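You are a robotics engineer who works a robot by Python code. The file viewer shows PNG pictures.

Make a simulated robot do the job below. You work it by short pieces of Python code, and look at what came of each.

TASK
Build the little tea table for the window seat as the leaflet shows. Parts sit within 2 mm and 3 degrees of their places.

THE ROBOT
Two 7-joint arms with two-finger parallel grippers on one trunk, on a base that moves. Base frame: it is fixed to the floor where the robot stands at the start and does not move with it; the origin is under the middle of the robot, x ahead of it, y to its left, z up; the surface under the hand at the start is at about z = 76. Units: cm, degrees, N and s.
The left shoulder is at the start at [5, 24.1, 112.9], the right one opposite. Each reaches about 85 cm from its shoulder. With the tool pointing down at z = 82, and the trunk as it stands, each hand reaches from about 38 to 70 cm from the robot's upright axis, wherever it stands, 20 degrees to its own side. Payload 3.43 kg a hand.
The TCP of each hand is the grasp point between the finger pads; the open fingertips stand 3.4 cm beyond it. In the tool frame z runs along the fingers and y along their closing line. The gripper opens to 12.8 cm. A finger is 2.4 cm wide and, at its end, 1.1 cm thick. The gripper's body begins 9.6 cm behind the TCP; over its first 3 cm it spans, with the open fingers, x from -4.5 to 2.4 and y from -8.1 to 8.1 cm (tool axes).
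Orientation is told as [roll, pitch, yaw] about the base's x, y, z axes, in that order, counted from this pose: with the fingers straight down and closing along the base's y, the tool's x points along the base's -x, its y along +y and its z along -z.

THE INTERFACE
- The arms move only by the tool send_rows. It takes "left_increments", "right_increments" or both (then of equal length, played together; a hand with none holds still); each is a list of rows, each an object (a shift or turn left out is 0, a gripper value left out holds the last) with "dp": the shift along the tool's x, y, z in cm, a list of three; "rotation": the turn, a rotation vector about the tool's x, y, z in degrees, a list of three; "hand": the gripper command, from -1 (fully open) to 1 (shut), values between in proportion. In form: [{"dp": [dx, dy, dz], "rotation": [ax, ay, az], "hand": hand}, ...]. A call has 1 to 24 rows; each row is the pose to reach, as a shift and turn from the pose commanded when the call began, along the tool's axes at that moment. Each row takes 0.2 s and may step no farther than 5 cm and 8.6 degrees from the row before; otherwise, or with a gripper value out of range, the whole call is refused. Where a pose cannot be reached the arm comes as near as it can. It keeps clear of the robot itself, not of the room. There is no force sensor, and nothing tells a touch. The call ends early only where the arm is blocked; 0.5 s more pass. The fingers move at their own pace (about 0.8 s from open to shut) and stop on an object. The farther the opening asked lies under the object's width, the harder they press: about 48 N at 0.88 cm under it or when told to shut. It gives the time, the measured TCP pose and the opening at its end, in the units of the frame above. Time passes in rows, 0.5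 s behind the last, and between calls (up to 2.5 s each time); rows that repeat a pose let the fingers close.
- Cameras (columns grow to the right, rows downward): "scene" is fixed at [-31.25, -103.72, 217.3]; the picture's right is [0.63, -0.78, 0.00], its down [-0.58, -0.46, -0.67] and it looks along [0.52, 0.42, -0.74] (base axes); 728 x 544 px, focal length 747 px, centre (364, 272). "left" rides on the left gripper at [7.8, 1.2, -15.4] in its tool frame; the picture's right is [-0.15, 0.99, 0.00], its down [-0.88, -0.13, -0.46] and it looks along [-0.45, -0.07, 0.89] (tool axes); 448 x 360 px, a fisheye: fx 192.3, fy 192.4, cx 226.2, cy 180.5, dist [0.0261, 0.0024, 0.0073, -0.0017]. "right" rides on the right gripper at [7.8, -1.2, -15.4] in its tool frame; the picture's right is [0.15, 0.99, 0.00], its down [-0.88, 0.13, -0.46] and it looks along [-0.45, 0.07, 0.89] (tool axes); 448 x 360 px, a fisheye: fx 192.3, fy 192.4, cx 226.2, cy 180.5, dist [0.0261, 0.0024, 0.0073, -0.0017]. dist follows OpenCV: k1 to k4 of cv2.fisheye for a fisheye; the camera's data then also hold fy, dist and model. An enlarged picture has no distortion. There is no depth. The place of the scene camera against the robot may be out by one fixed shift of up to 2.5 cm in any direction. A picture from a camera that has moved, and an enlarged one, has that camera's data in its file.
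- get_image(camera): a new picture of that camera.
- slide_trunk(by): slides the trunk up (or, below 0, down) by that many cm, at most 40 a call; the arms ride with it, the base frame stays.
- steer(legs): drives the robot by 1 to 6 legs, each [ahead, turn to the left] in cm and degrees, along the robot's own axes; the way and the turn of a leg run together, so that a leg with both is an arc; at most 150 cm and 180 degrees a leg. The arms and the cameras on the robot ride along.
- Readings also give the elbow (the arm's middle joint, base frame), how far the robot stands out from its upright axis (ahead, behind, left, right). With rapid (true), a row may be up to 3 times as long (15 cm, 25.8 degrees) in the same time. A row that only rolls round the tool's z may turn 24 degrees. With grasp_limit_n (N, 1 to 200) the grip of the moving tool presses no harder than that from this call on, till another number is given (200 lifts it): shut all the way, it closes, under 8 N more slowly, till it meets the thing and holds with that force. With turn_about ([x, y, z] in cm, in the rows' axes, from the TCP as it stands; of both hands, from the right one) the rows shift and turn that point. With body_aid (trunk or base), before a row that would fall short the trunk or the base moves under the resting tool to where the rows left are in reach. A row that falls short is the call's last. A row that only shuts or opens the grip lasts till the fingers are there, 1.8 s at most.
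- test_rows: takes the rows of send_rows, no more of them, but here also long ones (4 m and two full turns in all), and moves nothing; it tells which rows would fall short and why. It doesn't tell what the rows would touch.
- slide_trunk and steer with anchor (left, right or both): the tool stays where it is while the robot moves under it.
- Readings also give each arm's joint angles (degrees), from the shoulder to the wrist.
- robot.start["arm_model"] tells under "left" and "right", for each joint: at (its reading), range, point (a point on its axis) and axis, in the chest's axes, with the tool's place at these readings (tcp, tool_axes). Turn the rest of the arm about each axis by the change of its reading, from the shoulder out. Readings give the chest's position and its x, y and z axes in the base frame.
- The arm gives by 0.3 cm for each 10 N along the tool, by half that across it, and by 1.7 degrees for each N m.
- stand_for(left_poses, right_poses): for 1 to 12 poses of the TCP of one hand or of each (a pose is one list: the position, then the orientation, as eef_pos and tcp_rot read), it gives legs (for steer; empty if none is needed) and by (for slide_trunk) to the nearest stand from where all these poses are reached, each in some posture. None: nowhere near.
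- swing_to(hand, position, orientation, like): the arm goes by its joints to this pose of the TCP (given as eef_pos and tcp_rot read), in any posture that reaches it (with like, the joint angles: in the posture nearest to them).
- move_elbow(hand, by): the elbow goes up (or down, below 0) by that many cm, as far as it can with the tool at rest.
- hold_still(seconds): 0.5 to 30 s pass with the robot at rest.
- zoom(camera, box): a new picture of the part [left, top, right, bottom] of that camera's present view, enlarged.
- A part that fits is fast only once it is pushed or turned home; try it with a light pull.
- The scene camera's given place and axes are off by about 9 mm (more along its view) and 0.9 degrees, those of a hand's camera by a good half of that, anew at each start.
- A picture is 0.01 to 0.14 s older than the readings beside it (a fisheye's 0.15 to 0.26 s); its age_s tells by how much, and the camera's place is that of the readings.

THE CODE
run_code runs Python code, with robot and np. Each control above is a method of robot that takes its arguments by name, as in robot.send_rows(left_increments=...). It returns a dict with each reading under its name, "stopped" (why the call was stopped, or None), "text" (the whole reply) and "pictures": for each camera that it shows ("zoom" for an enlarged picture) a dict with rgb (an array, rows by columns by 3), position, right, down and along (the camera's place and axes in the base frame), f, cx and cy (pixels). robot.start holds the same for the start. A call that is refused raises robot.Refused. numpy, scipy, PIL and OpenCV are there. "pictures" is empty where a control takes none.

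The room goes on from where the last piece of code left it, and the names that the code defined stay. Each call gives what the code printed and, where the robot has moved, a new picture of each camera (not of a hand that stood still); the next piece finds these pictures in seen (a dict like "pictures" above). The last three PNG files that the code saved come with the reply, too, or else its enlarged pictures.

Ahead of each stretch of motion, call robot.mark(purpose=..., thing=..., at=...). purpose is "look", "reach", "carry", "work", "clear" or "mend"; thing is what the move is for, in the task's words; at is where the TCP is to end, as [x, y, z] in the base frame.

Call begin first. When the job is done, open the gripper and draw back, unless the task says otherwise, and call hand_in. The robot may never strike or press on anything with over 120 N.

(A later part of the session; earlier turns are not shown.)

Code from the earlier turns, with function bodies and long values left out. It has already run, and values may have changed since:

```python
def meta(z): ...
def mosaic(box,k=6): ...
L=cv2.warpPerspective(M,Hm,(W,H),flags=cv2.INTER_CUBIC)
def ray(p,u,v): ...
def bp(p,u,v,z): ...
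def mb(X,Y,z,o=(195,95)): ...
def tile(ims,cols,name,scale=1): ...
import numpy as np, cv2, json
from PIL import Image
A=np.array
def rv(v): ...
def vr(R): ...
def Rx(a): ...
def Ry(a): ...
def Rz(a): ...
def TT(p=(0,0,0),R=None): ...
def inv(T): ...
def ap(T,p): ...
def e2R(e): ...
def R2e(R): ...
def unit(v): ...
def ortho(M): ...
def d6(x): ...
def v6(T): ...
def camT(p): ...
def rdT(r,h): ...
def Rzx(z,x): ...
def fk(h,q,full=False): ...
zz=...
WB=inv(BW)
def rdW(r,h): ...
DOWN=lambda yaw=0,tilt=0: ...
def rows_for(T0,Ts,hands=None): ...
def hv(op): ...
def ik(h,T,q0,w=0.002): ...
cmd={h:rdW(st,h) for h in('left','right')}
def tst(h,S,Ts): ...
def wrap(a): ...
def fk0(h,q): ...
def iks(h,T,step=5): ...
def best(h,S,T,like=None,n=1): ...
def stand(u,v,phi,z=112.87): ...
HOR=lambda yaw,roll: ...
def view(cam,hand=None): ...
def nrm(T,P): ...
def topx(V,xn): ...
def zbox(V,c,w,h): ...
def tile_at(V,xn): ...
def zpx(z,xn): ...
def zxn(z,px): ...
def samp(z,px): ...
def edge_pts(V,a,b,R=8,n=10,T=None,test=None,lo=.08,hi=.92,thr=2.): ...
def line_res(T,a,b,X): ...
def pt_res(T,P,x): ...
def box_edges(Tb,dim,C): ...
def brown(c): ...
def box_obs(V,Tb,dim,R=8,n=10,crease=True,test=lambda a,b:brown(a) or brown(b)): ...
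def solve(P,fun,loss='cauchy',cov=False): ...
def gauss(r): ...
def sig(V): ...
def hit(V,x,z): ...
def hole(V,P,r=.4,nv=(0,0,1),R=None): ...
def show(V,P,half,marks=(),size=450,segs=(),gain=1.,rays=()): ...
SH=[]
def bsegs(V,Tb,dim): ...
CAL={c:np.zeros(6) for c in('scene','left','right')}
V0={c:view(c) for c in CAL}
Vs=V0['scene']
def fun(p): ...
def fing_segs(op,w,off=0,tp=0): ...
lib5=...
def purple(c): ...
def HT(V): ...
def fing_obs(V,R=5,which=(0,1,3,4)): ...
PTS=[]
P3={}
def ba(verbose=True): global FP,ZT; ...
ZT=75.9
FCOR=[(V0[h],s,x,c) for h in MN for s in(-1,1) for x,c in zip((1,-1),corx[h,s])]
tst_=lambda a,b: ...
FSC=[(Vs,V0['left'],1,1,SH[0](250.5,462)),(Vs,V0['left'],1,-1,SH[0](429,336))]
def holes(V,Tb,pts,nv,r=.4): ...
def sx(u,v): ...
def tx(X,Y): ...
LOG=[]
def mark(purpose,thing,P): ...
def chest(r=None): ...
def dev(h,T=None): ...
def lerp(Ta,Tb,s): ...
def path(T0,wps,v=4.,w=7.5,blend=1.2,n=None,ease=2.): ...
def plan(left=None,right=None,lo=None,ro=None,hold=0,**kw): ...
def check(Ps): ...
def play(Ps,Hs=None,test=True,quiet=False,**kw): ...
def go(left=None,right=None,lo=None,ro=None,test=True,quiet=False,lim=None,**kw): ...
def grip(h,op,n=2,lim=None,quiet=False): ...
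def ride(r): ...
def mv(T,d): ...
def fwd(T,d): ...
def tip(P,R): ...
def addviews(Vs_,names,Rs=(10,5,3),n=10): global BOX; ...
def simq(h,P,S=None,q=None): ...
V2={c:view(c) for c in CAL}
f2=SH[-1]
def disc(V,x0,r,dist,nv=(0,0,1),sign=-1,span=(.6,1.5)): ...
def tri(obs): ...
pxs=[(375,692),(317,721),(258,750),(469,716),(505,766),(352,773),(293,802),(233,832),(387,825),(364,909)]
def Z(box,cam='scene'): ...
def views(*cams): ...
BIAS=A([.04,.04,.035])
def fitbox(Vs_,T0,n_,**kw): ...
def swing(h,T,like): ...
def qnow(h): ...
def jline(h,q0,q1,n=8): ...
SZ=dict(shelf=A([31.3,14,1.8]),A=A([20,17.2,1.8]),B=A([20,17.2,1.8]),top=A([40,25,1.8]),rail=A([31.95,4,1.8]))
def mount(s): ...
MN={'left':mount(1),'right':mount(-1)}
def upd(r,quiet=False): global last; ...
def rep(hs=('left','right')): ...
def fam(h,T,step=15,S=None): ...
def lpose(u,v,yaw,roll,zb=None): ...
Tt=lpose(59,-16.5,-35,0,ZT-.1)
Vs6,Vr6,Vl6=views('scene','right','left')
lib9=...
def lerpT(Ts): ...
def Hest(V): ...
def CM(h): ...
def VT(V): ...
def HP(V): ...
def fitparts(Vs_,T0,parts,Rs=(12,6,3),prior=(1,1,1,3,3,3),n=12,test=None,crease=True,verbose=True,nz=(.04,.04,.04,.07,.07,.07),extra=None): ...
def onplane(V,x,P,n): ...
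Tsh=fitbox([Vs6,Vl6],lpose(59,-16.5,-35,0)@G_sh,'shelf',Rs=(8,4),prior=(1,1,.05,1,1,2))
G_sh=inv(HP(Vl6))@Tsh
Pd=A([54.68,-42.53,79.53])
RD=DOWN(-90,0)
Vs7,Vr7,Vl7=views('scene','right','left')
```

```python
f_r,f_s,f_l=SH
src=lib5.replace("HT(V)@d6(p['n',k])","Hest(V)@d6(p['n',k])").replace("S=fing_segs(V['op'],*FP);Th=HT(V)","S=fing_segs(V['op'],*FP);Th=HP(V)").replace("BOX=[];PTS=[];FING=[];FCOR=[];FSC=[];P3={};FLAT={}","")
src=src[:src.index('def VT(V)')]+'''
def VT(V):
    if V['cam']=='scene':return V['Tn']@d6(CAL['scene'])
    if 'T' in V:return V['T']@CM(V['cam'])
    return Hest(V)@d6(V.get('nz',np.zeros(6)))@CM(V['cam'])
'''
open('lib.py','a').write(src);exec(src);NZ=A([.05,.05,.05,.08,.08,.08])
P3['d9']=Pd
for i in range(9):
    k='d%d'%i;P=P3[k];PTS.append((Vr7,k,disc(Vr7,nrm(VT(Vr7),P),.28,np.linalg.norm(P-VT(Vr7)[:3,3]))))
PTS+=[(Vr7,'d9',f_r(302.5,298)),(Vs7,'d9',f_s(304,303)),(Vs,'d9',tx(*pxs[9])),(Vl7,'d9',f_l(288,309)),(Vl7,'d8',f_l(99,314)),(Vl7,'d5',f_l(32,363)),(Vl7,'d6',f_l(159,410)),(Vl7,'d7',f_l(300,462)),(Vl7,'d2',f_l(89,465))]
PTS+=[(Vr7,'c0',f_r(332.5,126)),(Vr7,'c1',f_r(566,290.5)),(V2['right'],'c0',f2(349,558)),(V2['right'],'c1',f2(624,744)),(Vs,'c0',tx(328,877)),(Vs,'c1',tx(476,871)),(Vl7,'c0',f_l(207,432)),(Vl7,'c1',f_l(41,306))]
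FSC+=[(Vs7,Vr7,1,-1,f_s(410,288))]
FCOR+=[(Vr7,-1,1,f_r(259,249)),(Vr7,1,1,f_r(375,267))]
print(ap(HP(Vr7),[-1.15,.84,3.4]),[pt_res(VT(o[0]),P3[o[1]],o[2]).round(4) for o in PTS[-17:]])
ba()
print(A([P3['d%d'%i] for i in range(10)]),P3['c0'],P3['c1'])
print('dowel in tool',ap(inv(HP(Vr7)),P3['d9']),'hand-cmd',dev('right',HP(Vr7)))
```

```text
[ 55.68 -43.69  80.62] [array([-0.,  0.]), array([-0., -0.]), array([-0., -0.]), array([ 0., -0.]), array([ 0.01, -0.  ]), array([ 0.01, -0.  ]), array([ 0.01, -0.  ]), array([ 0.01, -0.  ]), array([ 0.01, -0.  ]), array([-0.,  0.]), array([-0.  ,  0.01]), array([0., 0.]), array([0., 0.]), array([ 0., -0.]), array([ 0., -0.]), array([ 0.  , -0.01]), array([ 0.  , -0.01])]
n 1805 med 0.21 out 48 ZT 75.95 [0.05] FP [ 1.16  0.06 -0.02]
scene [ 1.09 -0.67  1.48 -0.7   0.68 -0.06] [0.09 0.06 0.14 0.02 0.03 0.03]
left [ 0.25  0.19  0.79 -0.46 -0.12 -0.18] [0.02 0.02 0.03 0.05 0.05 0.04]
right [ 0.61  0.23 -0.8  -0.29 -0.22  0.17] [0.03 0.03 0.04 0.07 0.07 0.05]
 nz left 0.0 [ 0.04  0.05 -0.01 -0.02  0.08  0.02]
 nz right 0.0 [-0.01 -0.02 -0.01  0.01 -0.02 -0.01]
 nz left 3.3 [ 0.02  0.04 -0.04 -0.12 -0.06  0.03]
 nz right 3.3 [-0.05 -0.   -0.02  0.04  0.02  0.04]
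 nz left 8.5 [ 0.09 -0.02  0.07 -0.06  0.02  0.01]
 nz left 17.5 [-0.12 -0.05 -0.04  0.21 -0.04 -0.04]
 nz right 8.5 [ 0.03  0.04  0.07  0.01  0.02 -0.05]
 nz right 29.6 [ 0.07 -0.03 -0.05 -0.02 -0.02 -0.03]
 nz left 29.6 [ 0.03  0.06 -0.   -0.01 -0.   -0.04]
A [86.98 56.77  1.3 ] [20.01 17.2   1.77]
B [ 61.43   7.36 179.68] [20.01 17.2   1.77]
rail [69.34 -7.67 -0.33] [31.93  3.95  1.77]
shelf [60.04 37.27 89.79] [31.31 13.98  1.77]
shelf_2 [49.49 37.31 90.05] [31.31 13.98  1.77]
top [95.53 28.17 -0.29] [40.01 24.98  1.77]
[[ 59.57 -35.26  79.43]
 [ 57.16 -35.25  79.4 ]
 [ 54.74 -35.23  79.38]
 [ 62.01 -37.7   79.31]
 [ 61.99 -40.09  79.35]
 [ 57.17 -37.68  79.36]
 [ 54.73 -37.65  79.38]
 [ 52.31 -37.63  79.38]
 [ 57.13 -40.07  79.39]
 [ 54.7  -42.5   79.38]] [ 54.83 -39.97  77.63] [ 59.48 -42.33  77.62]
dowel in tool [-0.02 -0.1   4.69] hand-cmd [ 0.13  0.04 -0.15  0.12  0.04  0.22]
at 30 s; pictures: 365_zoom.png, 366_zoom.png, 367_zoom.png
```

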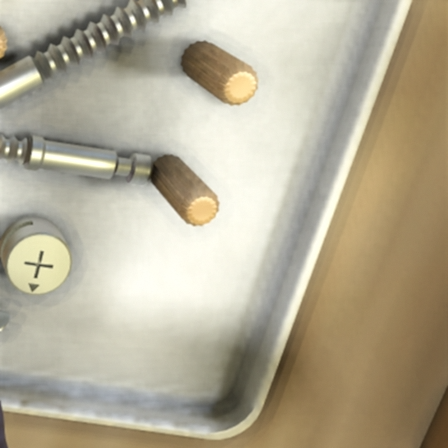

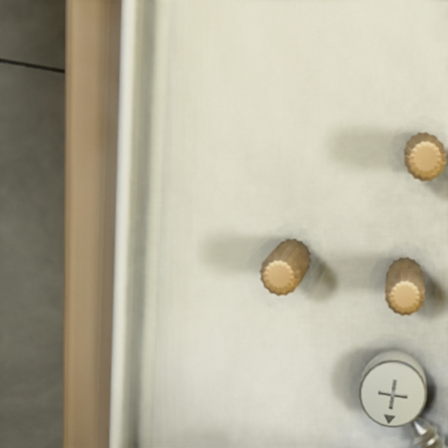

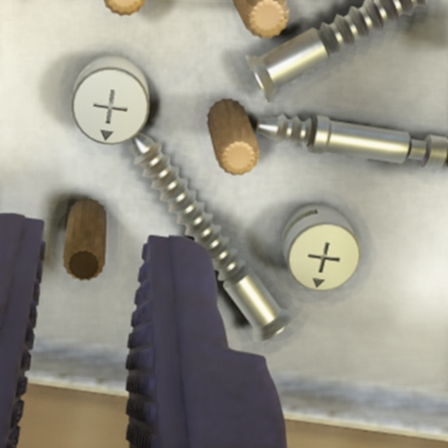

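```python
s='''
def Z(box,cam='scene'):
    Image.new('RGB',(4,4)).save('x.png')
    return robot.zoom(camera=cam,box=[float(b) for b in box])['pictures']['zoom']
'''
open('lib.py','a').write(s);exec(s)
off=dev('right',HP(Vr7));cmd['right']=TT(cmd['right'][:3,3]+off[:3]*.7,rv(off[3:]*.7)@cmd['right'][:3,:3])
Tg=cmd['right']@TT((-0.02,-0.10,2.19));Tg[:3,:3]=RD
go(right=Tg,v=1.5);grip('right',0)
Vs8,Vr8,Vl8=views('scene','right','left')
Tsh=fitbox([Vs8,Vl8],Tsh,'shelf',Rs=(5,3),prior=(1,1,.05,1,1,2));print(Tsh[:3,0])
HS=[ap(Tsh,[15.65,y,0]) for y in(-4.5,4.5)];print(HS)
im0=show(Vr8,ap(HP(Vr8),[0,0,3.5]),2.5,size=500,marks=[P3['d9'],ap(HP(Vr8),[0,0,2.5])],gain=1.5)
Hh=HS[0] if HS[0][0]>HS[1][0] else HS[1]
mark('carry','dowel',tip(Hh+[0,0,.1],RD))
Th=tip(Hh+[0,0,2.1+.7],RD)
go(right=[mv(Tg,[0,0,7]),tip([58,-36,104],RD),tip(Hh+[-.5,-4,6],RD),(Th,2)])
Vs9,Vr9,Vl9=views('scene','right','left')
Pt=ap(HP(Vr9),[0,0,5.5])
tile([im0,show(Vr9,Pt,2.5,size=500,marks=[Hh,Pt],gain=1.5),show(Vs9,Pt,2.5,size=500,marks=[Hh,Pt]),show(Vl9,Pt,2.5,size=500,marks=[Hh,Pt],gain=1.5)],4,'b.png')
```

```text
R t 30.9 tip [ 54.67 -42.52  78.53] dev [ 0.06  0.05 -0.07  0.1   0.1   0.2 ] cam  op 1.61 q [-48, 101, 8, 98, -87, 50, -70]
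R t 31.6 tip [ 54.67 -42.52  78.53] dev [ 0.02  0.05 -0.01  0.1   0.    0.2 ] cam  op 0.63 q [-47, 101, 8, 98, -87, 50, -70]
fit [('scene', 61), ('left', 22)] in 77 med 0.42 pos [ 58.99 -16.45  91.69] d [-0.04 -0.05  0.06 -0.2   0.04 -0.12] sd [0.02 0.03 0.05 0.03 0.03 0.06] [ 0.06 -0.03 -0.03 -0.01  0.01 -0.09]
[-0.01  0.01  1.  ]
[array([ 62.55, -18.98, 107.37]), array([ 55.21, -13.77, 107.3 ])]
R t 35.3 tip [ 62.55 -18.98 110.17] dev [-0.16  0.11 -0.05  0.1   0.1   0.2 ] cam  op 0.63 q [-36, 134, 44, 99, -56, 84, -46]
at 35 s; pictures: scene, right, left, b.png
```

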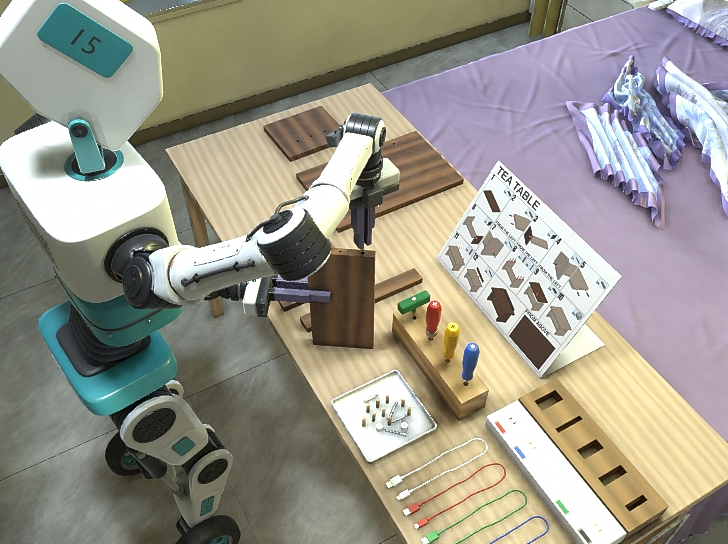

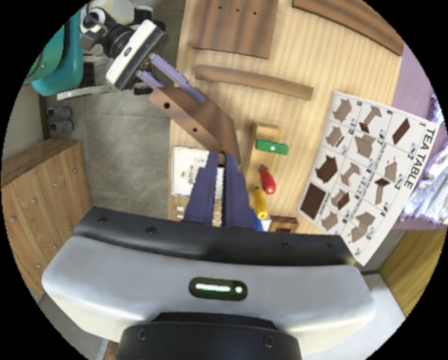

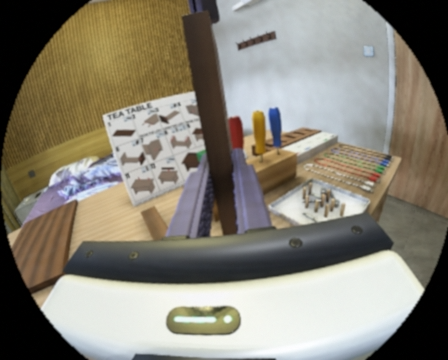

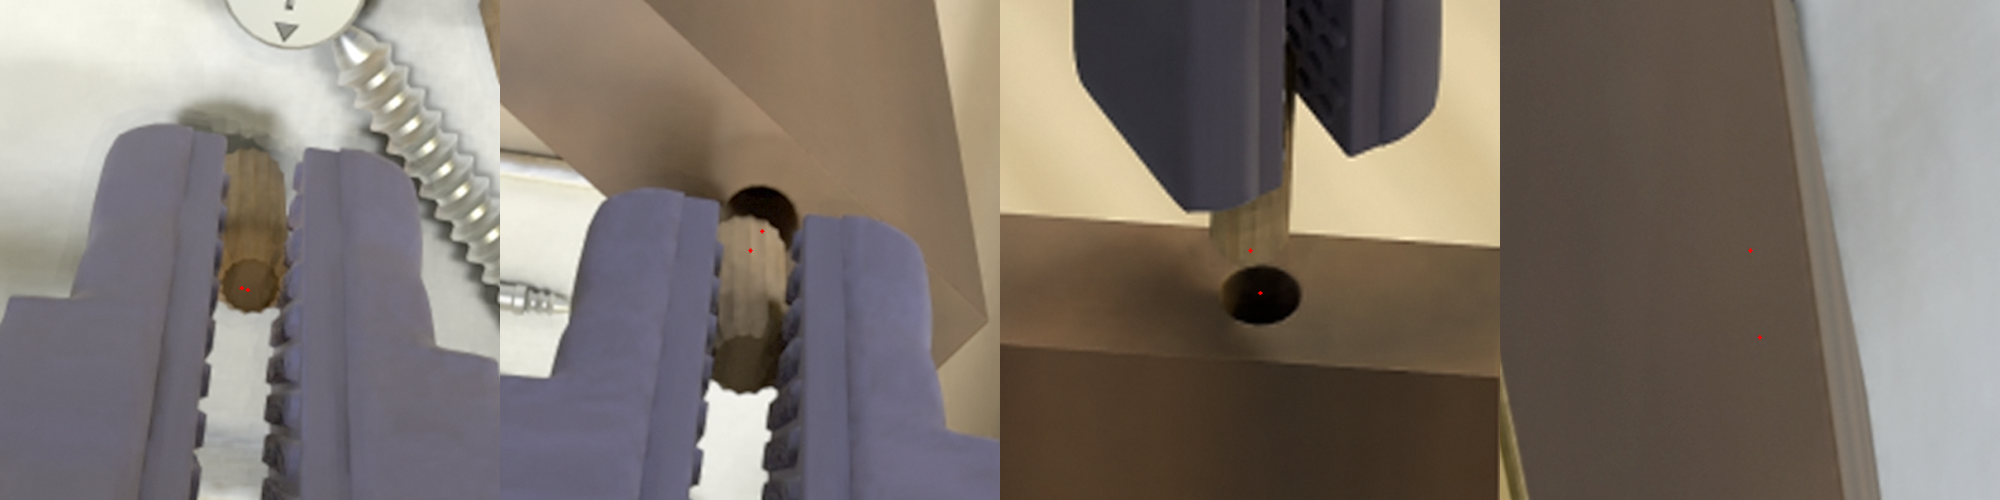

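```python
s='''
def holeobs(Vs_,T,pts,nv,tol=.03):
    out=[]
    for V in Vs_:
        for q,r in pts:
            x=hole(V,ap(T,q),r,T[:3,:3]@nv,R=None)
            if x is not None and abs(hole.r-r)<.06 and hole.e<tol:out.append((V,A(q,float),x))
    Cs=V0['scene']['Tn']@d6(CAL['scene'])
    print('holes',[(V['cam'],q.tolist()) for V,q,x in out])
    return lambda Tb,C:[pt_res(C.get(id(V),Cs),ap(Tb,q),x)/sig(V)*2.5 for V,q,x in out]
def circ(P,n,r,k=24):
    n=unit(n);e1=unit(np.cross(n,[.3,.5,.81]));e2=np.cross(n,e1);a=np.linspace(0,2*np.pi,k+1);Q=A(P)+r*(np.cos(a)[:,None]*e1+np.sin(a)[:,None]*e2)
    return list(zip(Q[:-1],Q[1:]))
'''
open('lib.py','a').write(s);exec(s)
SE=[([15.65,-4.5,0],.4),([15.65,0,0],.25),([15.65,4.5,0],.4)]
ex=holeobs([Vs9,Vr9],Tsh,SE,[1,0,0])
Tsh=fitbox([Vs9,Vr9,Vl9],Tsh,'shelf',Rs=(8,4),prior=(1,1,.1,1,1,2),extra=ex)
Hh=ap(Tsh,[15.65,-4.5,0]);Hr=HP(Vr9);print(Hh,'in tool',ap(inv(Hr),Hh),dev('right',Hr),Tsh[:3,0])
sg=circ(Hh,Tsh[:3,0],.4)+circ(ap(Hr,[0,0,2.5]),Hr[:3,2],.28)+circ(ap(Hr,[0,0,5.38]),Hr[:3,2],.4)
mk=[ap(Hr,[x*1.16,y*.37,3.4]) for x in(1,-1) for y in(1,-1)]
tile([show(Vr9,Pt,2,size=600,segs=sg,marks=mk,gain=1.5),show(Vs9,Pt,2,size=600,segs=sg,marks=mk,gain=1.5)],2,'b.png')
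```

```text
holes [('scene', [15.65, -4.5, 0.0]), ('scene', [15.65, 0.0, 0.0]), ('right', [15.65, -4.5, 0.0]), ('right', [15.65, 0.0, 0.0]), ('right', [15.65, 4.5, 0.0])]
fit [('scene', 52), ('right', 50), ('left', 21)] in 124 med 0.28 pos [ 59.   -16.45  91.66] d [ 0.01  0.01 -0.02  0.02  0.01 -0.04] sd [0.02 0.03 0.04 0.03 0.02 0.05] [-0.01  0.05 -0.08  0.05 -0.15 -0.02] [ 0.06 -0.06  0.02  0.04  0.01 -0.11]
[ 62.56 -18.97 107.35] in tool [0.01 0.08 6.27] [-0.06 -0.    0.04 -0.06  0.09  0.17] [-0.01  0.    1.  ]
at 35 s; pictures: b.png
```

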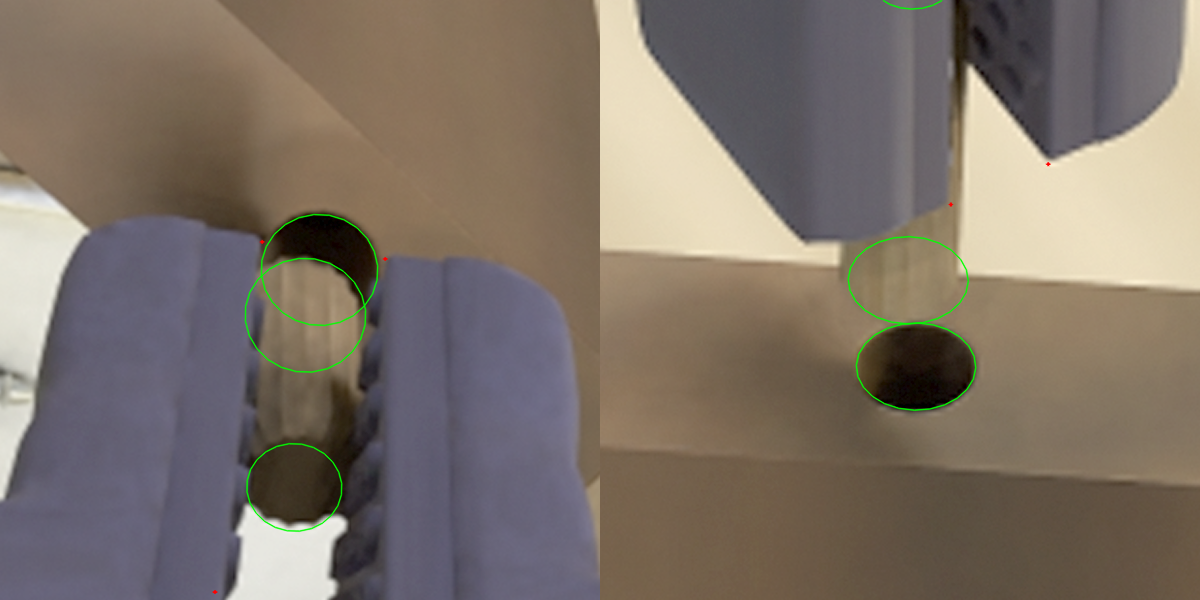

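```python
T0=cmd['right']@TT((0.0,0.10,0))
mark('work','dowel',fwd(T0,2.8))
go(right=[(fwd(T0,.3),.5),(fwd(T0,.77+.8),.5)],blend=.3)
Vs10,Vr10=views('scene','right')
Hr=HP(Vr10);print(dev('right',Hr),dev('left'))
sg=circ(Hh,Tsh[:3,0],.4)+circ(ap(Hr,[0,0,2.5]),Hr[:3,2],.28)
tile([show(Vr10,Hh,2,size=500,segs=sg,gain=1.5),show(Vs10,Hh,2,size=500,segs=sg,gain=1.5)],2,'b.png')
```

```text
R t 36.4 tip [ 62.65 -18.98 108.6 ] dev [ 0.04 -0.12  0.38  0.   -0.3   0.3 ] cam  op 0.63 q [-37, 134, 43, 100, -57, 82, -46]
[ 0.   -0.13  0.39  0.02 -0.3   0.28] [ 0.17  0.02  0.12 -0.03  0.09 -0.2 ]
at 36 s; pictures: scene, right, left, b.png
```

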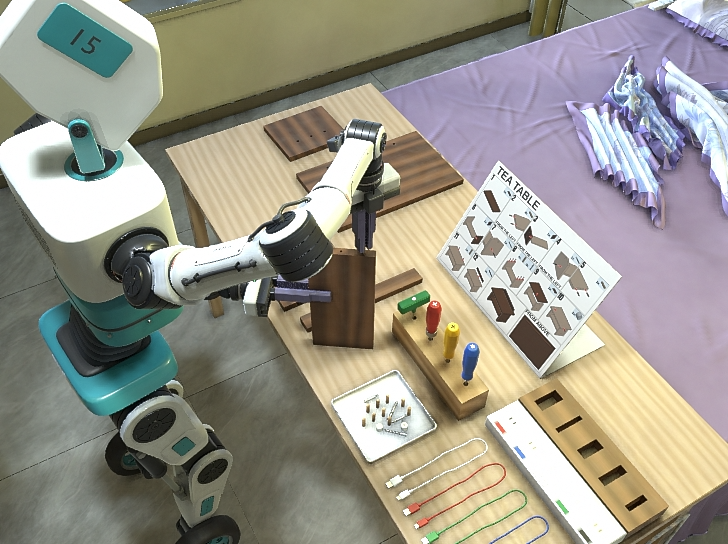

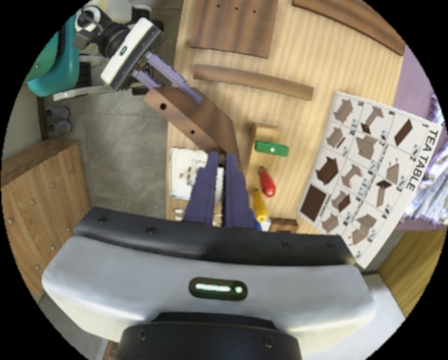

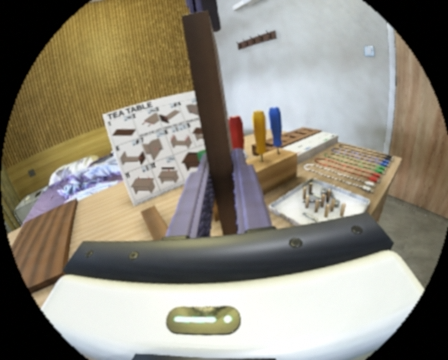

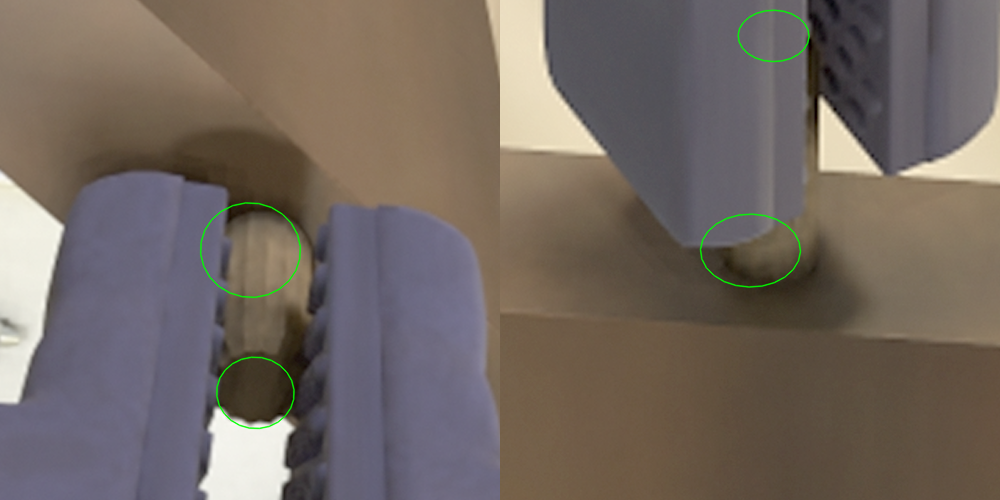

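```python
T0=mv(T0,[.08,-.08,0])
go(right=[(fwd(T0,.77+2.1+.4),.5)])
Vs10,Vr10=views('scene','right')
Tsh=fitbox([Vs10,Vr10],Tsh,'shelf',Rs=(8,4),prior=(1,1,.1,1,1,2),extra=holeobs([Vr10],Tsh,SE[1:],[1,0,0]));Hh=ap(Tsh,[15.65,-4.5,0]);print(Tsh[:3,0])
Hr=HP(Vr10);print(dev('right',Hr),dev('left'),'hole in tool',ap(inv(Hr),Hh))
sg=circ(Hh,Tsh[:3,0],.4)+circ(ap(Hr,[0,0,2.5]),Hr[:3,2],.28)
tile([show(Vr10,Hh,2,size=500,segs=sg,gain=1.5),show(Vs10,Hh,2,size=500,segs=sg,gain=1.5)],2,'b.png')
```

```text
R t 37.8 tip [ 62.73 -19.06 106.9 ] dev [ 0.02  0.17  1.28  0.1  -0.9   0.3 ] cam  op 0.63 q [-38, 134, 42, 100, -58, 80, -46]
holes [('right', [15.65, 0.0, 0.0]), ('right', [15.65, 4.5, 0.0])]
fit [('scene', 50), ('right', 49)] in 87 med 0.44 pos [ 59.11 -16.49  91.72] d [ 0.12 -0.04  0.06 -0.01  0.55  0.26] sd [0.02 0.03 0.05 0.03 0.03 0.07] [ 0.01  0.06 -0.07  0.13 -0.12 -0.02]
[0. 0. 1.]
[ 0.05  0.05  1.34 -0.05 -0.7   0.3 ] [ 0.14  0.05  0.09 -0.1   0.28 -0.1 ] hole in tool [ 0.02 -0.    4.27]
at 38 s; pictures: scene, right, b.png
```

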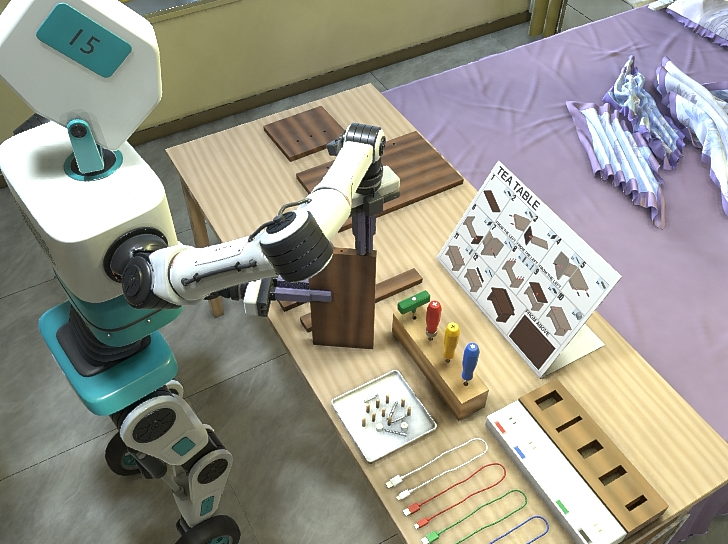

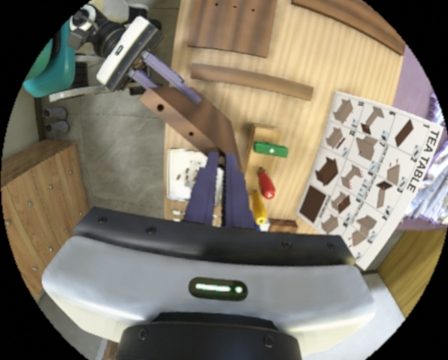

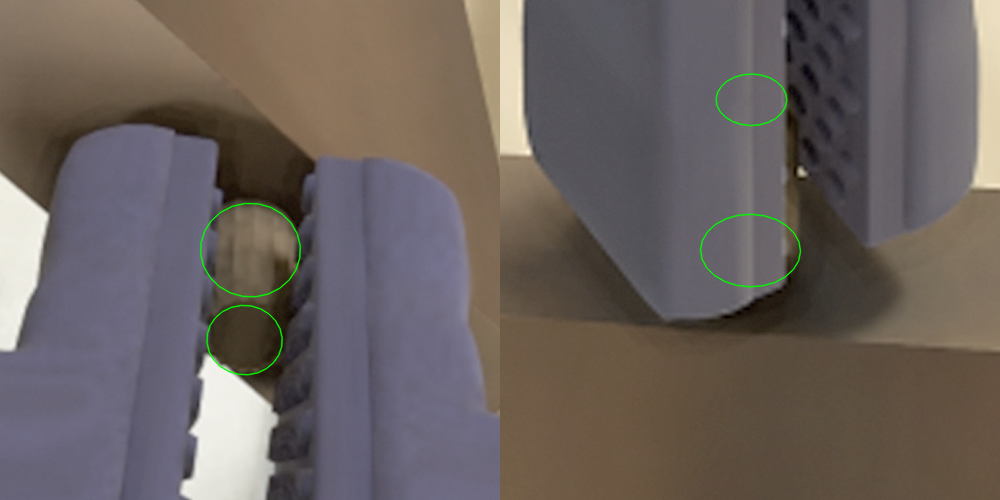

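```python
def depthcheck(y=-4.5,pic=True):
    global Tsh,Hh
    Vs_,Vr_=views('scene','right')
    Tsh=fitbox([Vs_,Vr_],Tsh,'shelf',Rs=(6,3),prior=(1,1,.1,1,1,2),verbose=False);Hh=ap(Tsh,[15.65,y,0])
    Hr=HP(Vr_);print('dev',dev('right',Hr),'hole in tool',ap(inv(Hr),Hh),Hh)
    sg=circ(Hh,Tsh[:3,0],.4)+circ(ap(Hr,[0,0,2.5]),Hr[:3,2],.28)
    if pic:tile([show(Vr_,Hh,2,size=400,segs=sg,gain=1.5),show(Vs_,Hh,2,size=400,segs=sg,gain=1.5)],2,'b.png')
go(right=[(fwd(T0,.77+2.1+1.1),.4)])
depthcheck()
```

```text
R t 38.9 tip [ 62.73 -19.06 106.2 ] dev [-0.02  0.26  1.44  0.2  -0.7   0.3 ] cam  op 0.61 q [-38, 134, 42, 100, -58, 80, -46]
dev [ 0.08  0.11  1.54  0.09 -0.61  0.32] hole in tool [-0.01  0.01  3.82] [ 62.86 -18.96 107.32]
at 39 s; pictures: scene, right, left, b.png
```

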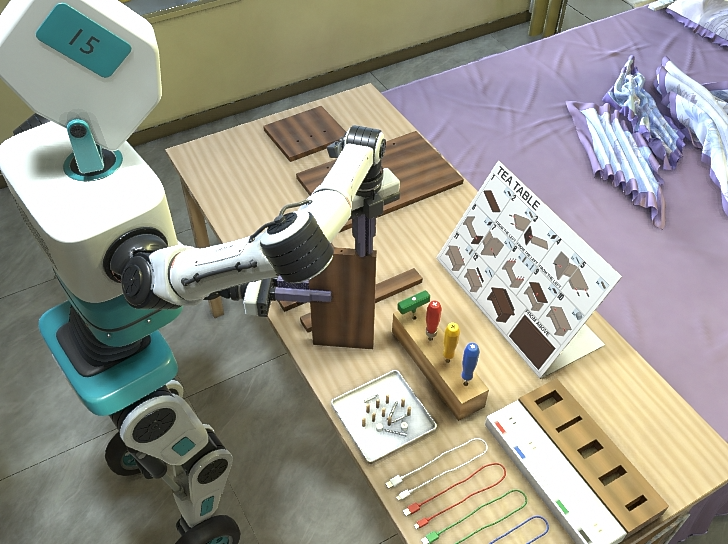

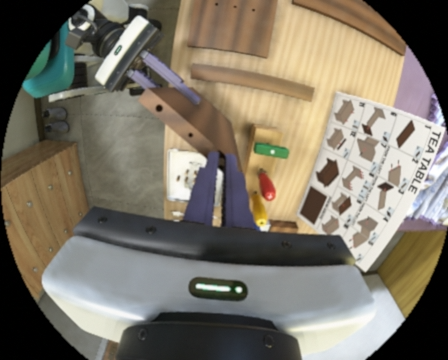

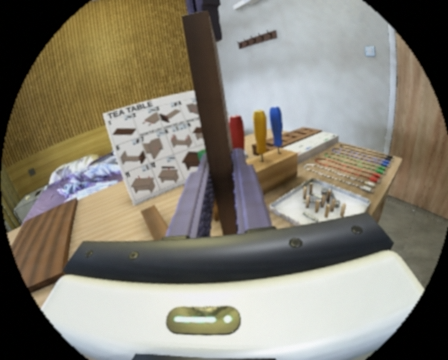

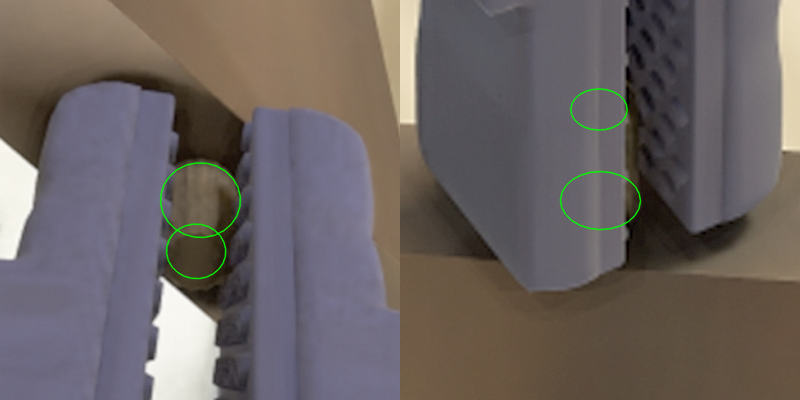

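```python
Vs_,Vr_,Vl_=views('scene','right','left')
tile([show(Vr_,Hh+[0,0,.8],1.2,size=600,marks=[Hh+[0,0,z] for z in(0,1,1.5,2)],gain=2),show(Vs_,Hh+[0,0,.8],1.2,size=600,marks=[Hh+[0,0,z] for z in(0,1,1.5,2)],gain=2)],2,'b.png')
crop=lambda x,y,w=200,h=150:cv2.resize(L[y:y+h,x:x+w],(w*3,h*3),interpolation=cv2.INTER_CUBIC)
tile([crop(1440,810),crop(620,1190),crop(200,840),crop(890,330),crop(1090,790),crop(1900,820)],3,'a.png')
```

```text
at 39 s; pictures: b.png, a.png
```

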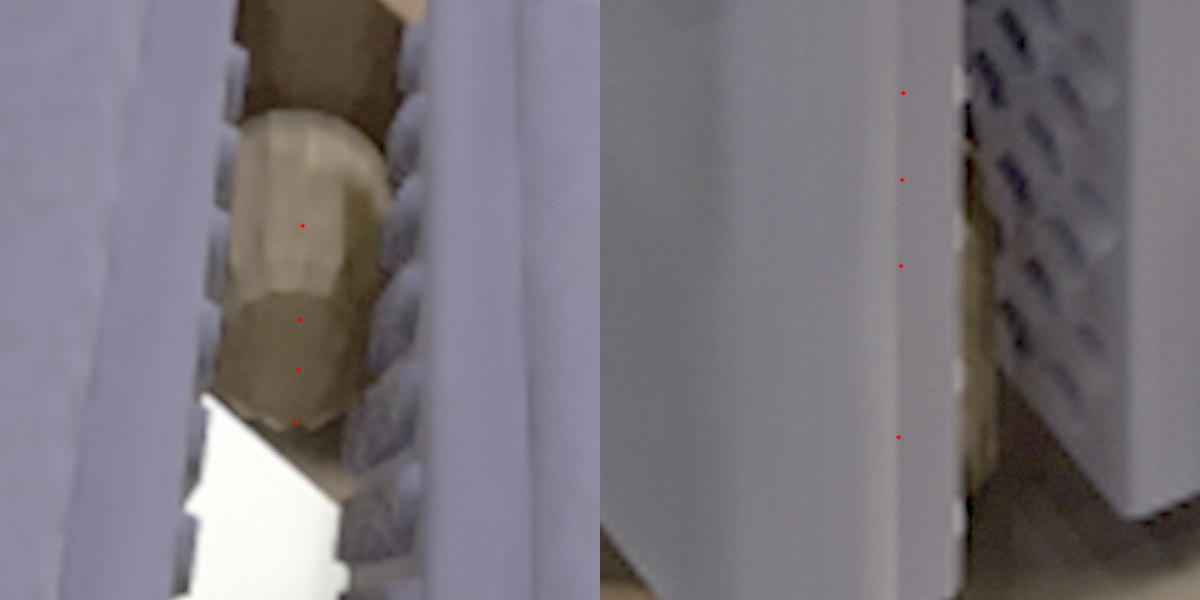

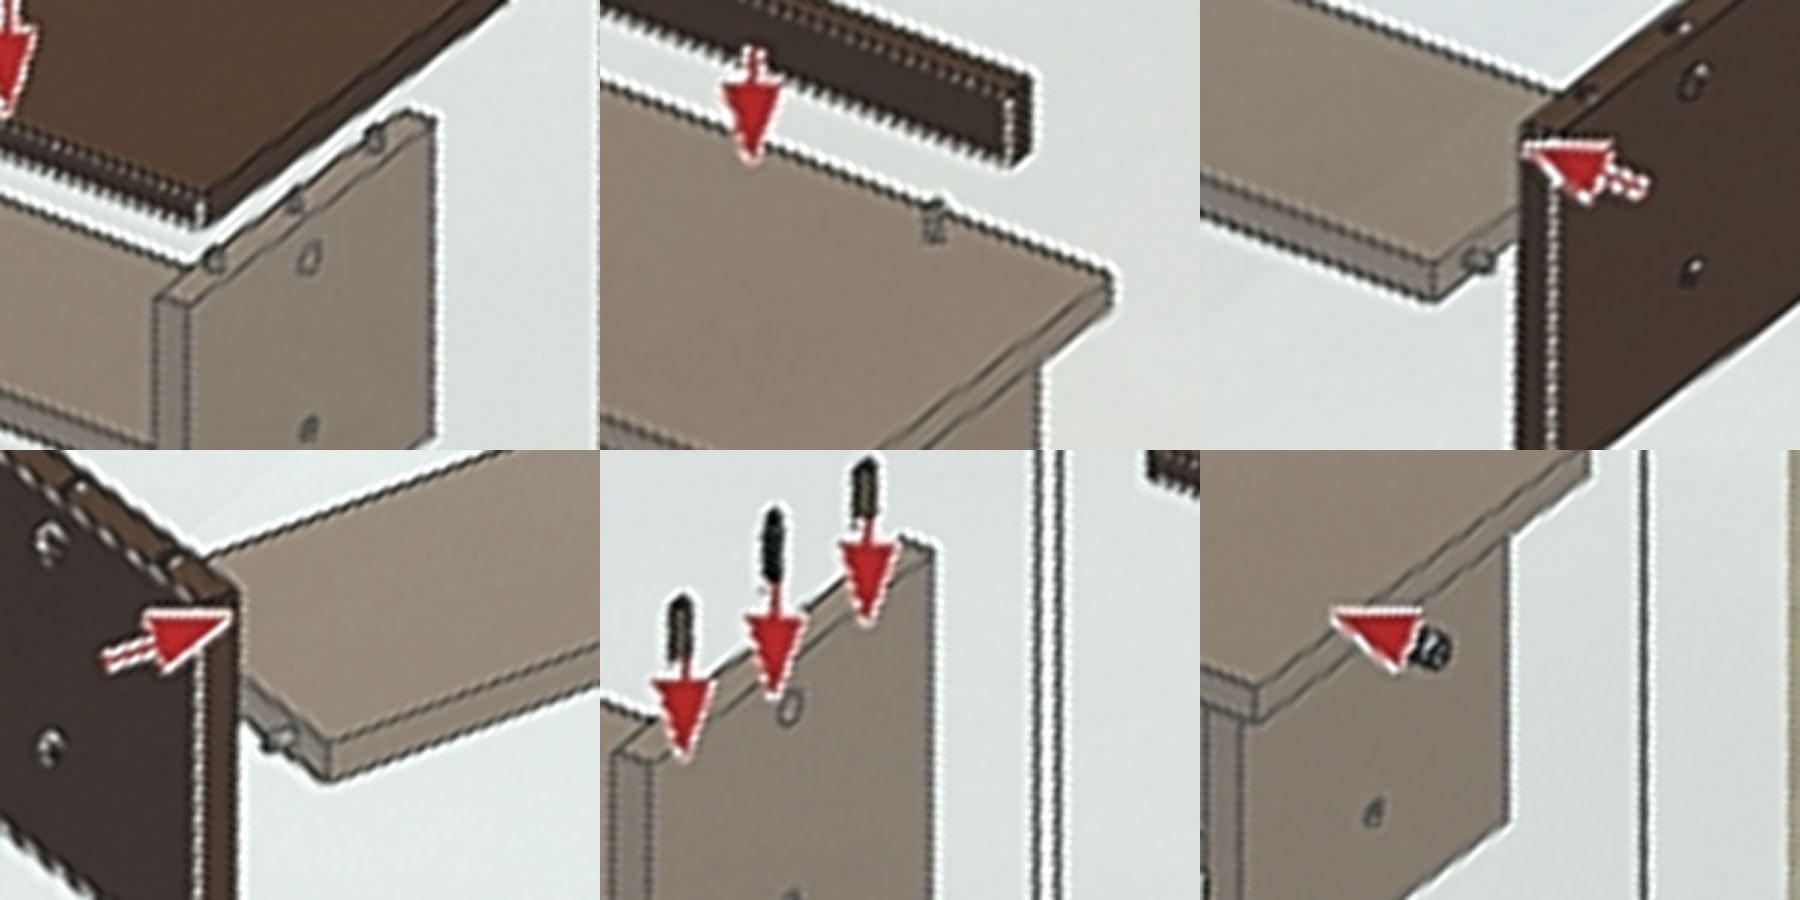

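```python
s='''
def seq(h,items,test=False,**kw):
    """items: (pose or None, rows, opening or None); straight eased stretches played as one call"""
    P=[];H=[];T=cmd[h]
    for Tn,n,op in items:
        Tn=T if Tn is None else Tn
        for i in range(n):
            s=(i+1)/n;s=s if n<4 else .5*s+.5*(3*s*s-2*s**3)
            P.append(lerp(T,Tn,s));H.append(hv(op) if op is not None and i==0 else None)
        T=Tn
    return play({h:P},{h:H},test=test,**kw)
'''
open('lib.py','a').write(s);exec(s)
at=lambda dz:tip(Hh+[0,-0.03,dz],RD)
seq('right',[(at(.4),2,None),(None,3,1.5),(at(2.3),2,None),(None,3,0),(at(1.5),1,None),(at(0.1),4,None)])
depthcheck()
```

```text
R t 43.3 tip [ 62.86 -18.99 107.42] dev [ 0.23  0.03  1.52  0.1  -1.1  -0.1 ] cam  op 0.0 q [-37, 134, 43, 99, -58, 81, -46]
dev [ 0.25  0.01  1.54 -0.07 -0.91 -0.08] hole in tool [-0.01 -0.41  5.01] [ 62.77 -18.99 107.34]
at 43 s; pictures: scene, right, left, b.png
```

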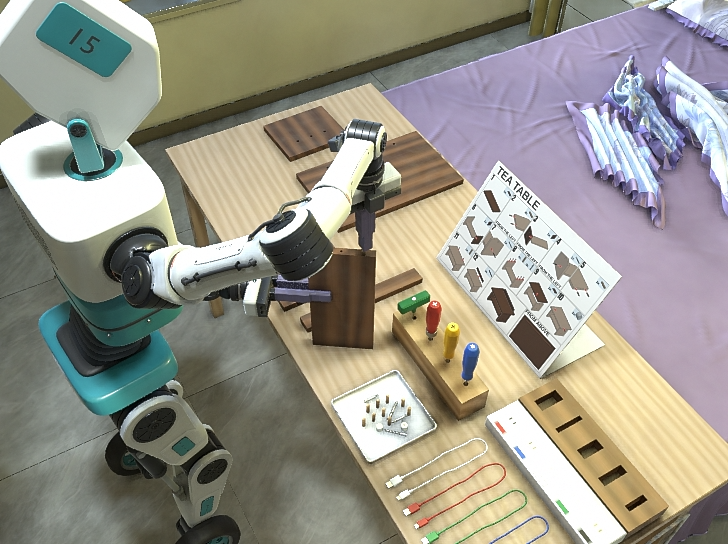

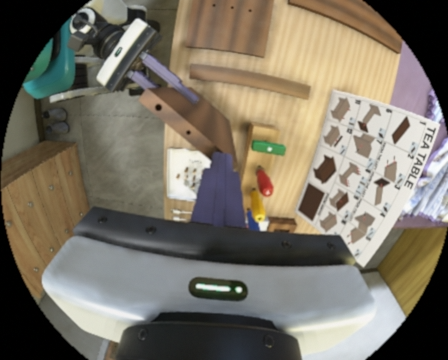

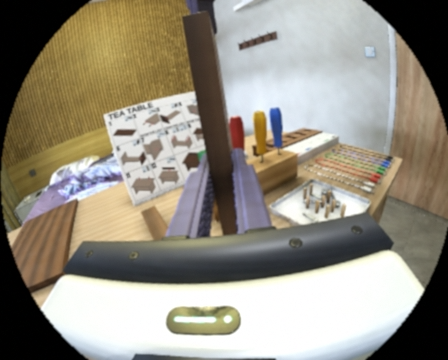

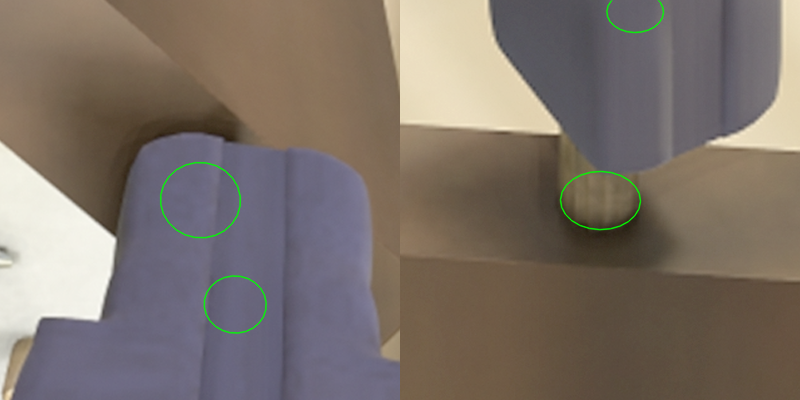

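```python
for l,c in LOG[-6:]:
    Tc=WB@TT(l['chest position'],ortho(A(l['chest axes']).T));Tf=Tc@fk0('right',A(l['right_joint angles']))[0];Tr=rdW(l,'right')
    print(l['time_s'],v6(Tc),'fk-cmd',Tf[:3,3]-c['right'][:3,3],vr(Tf[:3,:3]@c['right'][:3,:3].T),'rd-cmd',Tr[:3,3]-c['right'][:3,3])
Vs_,Vr_,Vl_=views('scene','right','left')
# leaflet plane from the scene picture
lc=[A([(u+20.3)/1730,(v-282.4)/1730]) for u,v in zz]
Pbl,Pbr=hit(Vs_,lc[3],ZT+.1),hit(Vs_,lc[2],ZT+.1);e1=unit(Pbr-Pbl)
Ptl=onplane(Vs_,lc[0],Pbl,e1);Ptr=onplane(Vs_,lc[1],Pbr,e1);print(Pbl,Pbr,Ptl,Ptr)
def LP(x,y): return Ptl+(Pbr-Pbl)*x/2100+(Pbl-Ptl)*y/1500
def leaf(V,x,y,w=220,k=3):
    g=np.stack(np.meshgrid(np.linspace(x-w/2,x+w/2,w*k),np.linspace(y-w/2,y+w/2,w*k)),-1)
    P=Ptl+(Pbr-Pbl)*g[...,:1]/2100+(Pbl-Ptl)*g[...,1:]/1500;xn=nrm(VT(V),P);c=topx(V,xn).reshape(-1,2);lo,hi=c.min(0),c.max(0);s=(hi-lo).max()+3
    z=zbox(V,(lo+hi)/2,s*(728/544 if V['cam']=='scene' else 1),s);m=zpx(z,xn).astype(np.float32);return cv2.remap(z['rgb'],m[...,0],m[...,1],cv2.INTER_CUBIC)
tile([leaf(V,*q) for V in(Vs_,Vr_) for q in((1520,880),(690,1250),(960,400))],3,'a.png')
```

```text
31.6 [ 14.19   3.75 121.88  -0.01  -0.     7.79] fk-cmd [-0.06  0.02 -0.09] [0.09 0.04 0.31] rd-cmd [ 0.02  0.05 -0.01]
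35.3 [ 14.19   3.75 121.84   0.    -0.01   7.79] fk-cmd [-0.19 -0.   -0.1 ] [0.06 0.05 0.3 ] rd-cmd [-0.16  0.11 -0.05]
36.4 [ 14.17   3.75 121.86  -0.    -0.02   7.78] fk-cmd [-0.09 -0.02  0.27] [-0.01 -0.29  0.37] rd-cmd [ 0.04 -0.12  0.38]
37.8 [ 14.08   3.8  121.87  -0.03  -0.08   7.78] fk-cmd [-0.05  0.13  1.22] [ 0.02 -0.76  0.36] rd-cmd [0.02 0.17 1.28]
38.9 [ 14.04   3.81 121.86  -0.03  -0.1    7.79] fk-cmd [-0.08  0.14  1.42] [ 0.23 -0.66  0.36] rd-cmd [-0.02  0.26  1.44]
43.3 [ 14.04   3.77 121.93  -0.04  -0.08   7.78] fk-cmd [0.05 0.04 1.48] [ 0.06 -1.11 -0.11] rd-cmd [0.23 0.03 1.52]
Traceback (most recent call last):
  File "code35", line 7, in <module>
    lc=[A([(u+20.3)/1730,(v-282.4)/1730]) for u,v in zz]
                                                     ^^
TypeError: 'int' object is not iterable
at 43 s; pictures: none, as the robot has not moved
```

```python
lc=[A([(u+20.3)/1730,(v-282.4)/1730]) for u,v in [(291,24),(577,293),(389,527),(149,252)]]
Pbl,Pbr=hit(Vs_,lc[3],ZT+.1),hit(Vs_,lc[2],ZT+.1);e1=unit(Pbr-Pbl)
Ptl=onplane(Vs_,lc[0],Pbl,e1);Ptr=onplane(Vs_,lc[1],Pbr,e1);print(Pbl,Pbr,Ptl,Ptr)
def leaf(V,x,y,w=200,k=3):
    g=np.stack(np.meshgrid(np.linspace(x-w/2,x+w/2,w*k),np.linspace(y-w/2,y+w/2,w*k)),-1)
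    P=Ptl+(Pbr-Pbl)*g[...,:1]/2100+(Pbl-Ptl)*g[...,1:]/1500;xn=nrm(VT(V),P);c=topx(V,xn).reshape(-1,2);lo,hi=c.min(0),c.max(0);s=(hi-lo).max()+3
    z=zbox(V,(lo+hi)/2,s*(728/544 if V['cam']=='scene' else 1),s);m=zpx(z,xn).astype(np.float32);return cv2.remap(z['rgb'],m[...,0],m[...,1],cv2.INTER_CUBIC)
tile([leaf(V,*q) for V in(Vs_,Vr_) for q in((1530,880),(710,1260),(960,400))],3,'a.png')
```

```text
[92.98 -4.87 76.05] [ 93.05 -46.56  76.05] [107.8   -4.84 102.47] [108.18 -46.53 101.88]
at 43 s; pictures: a.png
```

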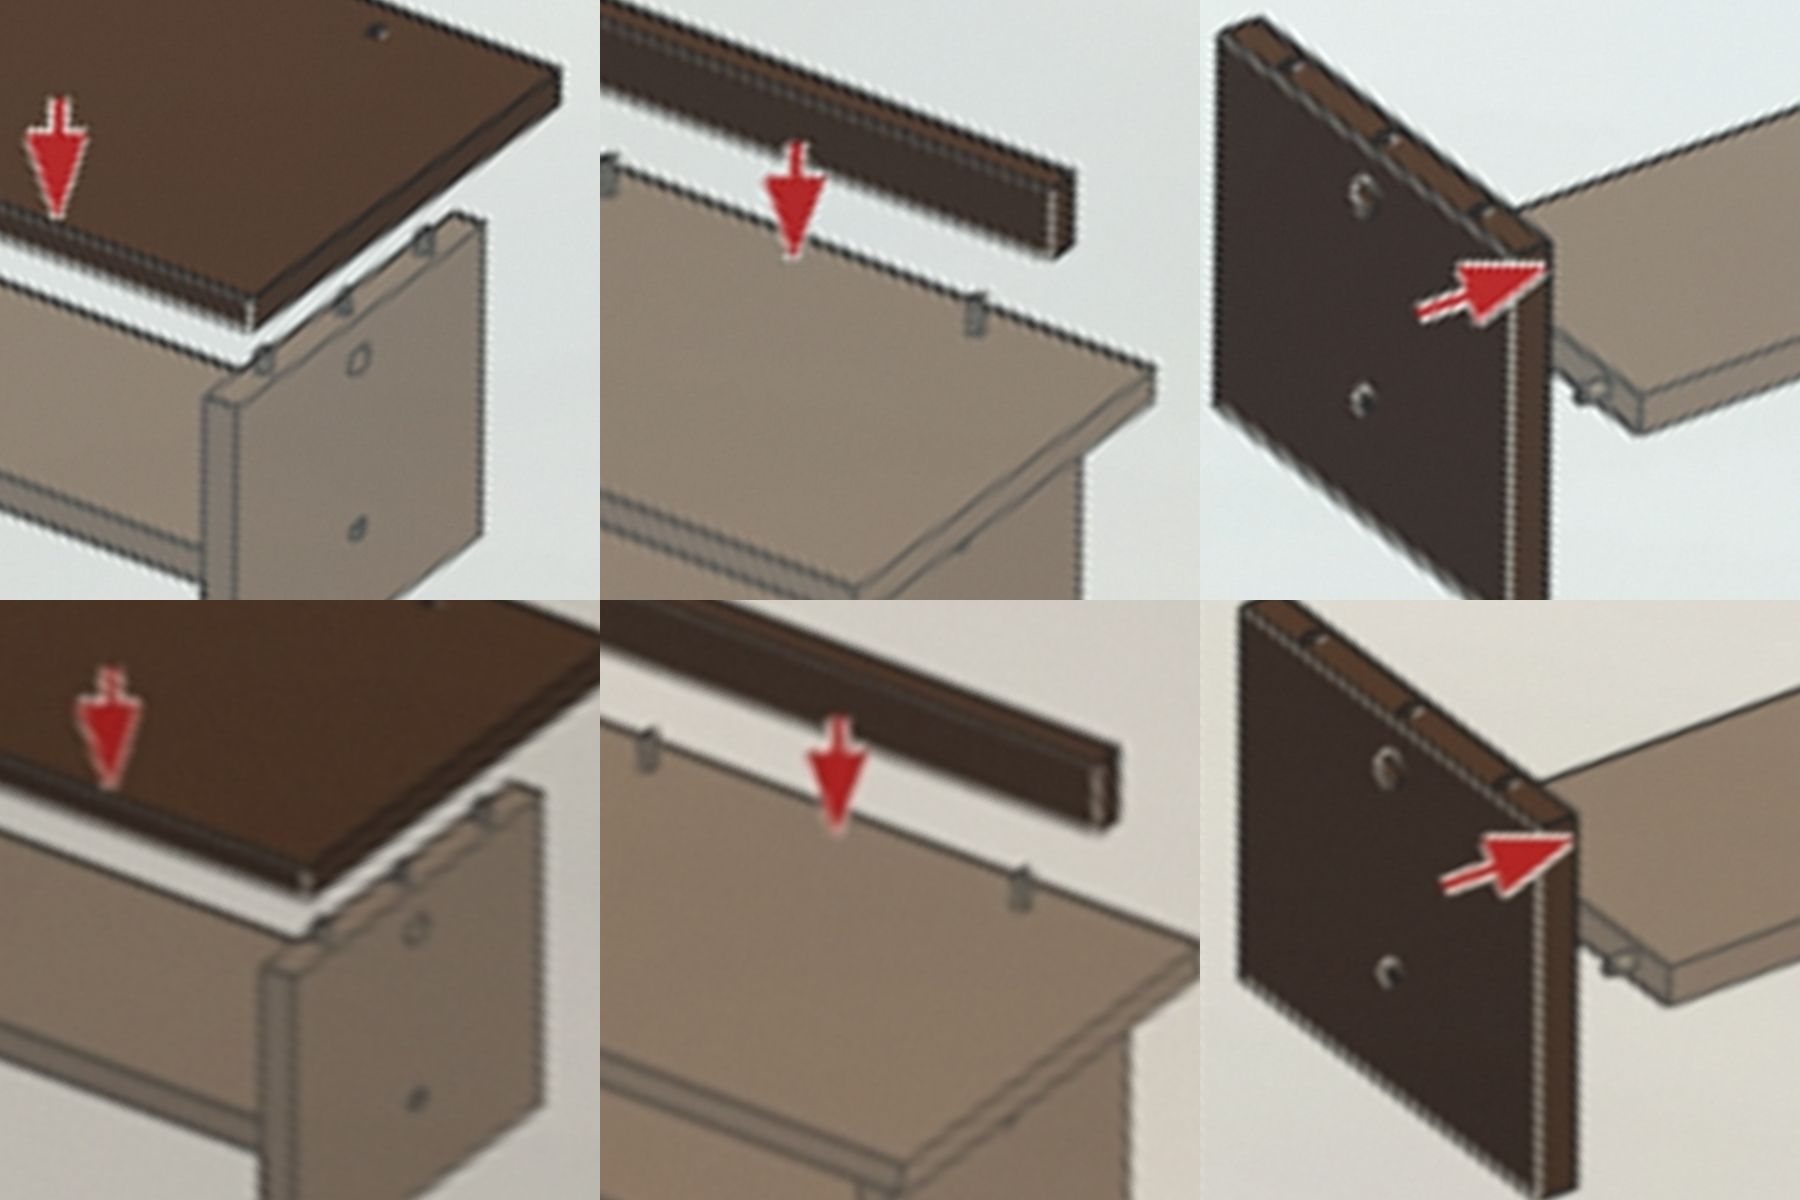

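```python
Tp=tip(Hh+[-.25,-0.03,-1.1],Ry(.9)@RD)
seq('right',[(Tp,4,None)])
depthcheck()
```

```text
R t 44.4 tip [ 62.52 -19.02 106.24] dev [ 0.52  0.12  2.26 -0.1  -1.8  -0.1 ] cam  op 0.0 q [-38, 134, 43, 99, -58, 81, -46]
dev [ 0.65  0.    2.27 -0.21 -2.04 -0.14] hole in tool [ 0.06 -0.6   4.55] [ 62.72 -18.97 107.34]
at 44 s; pictures: scene, right, left, b.png
```

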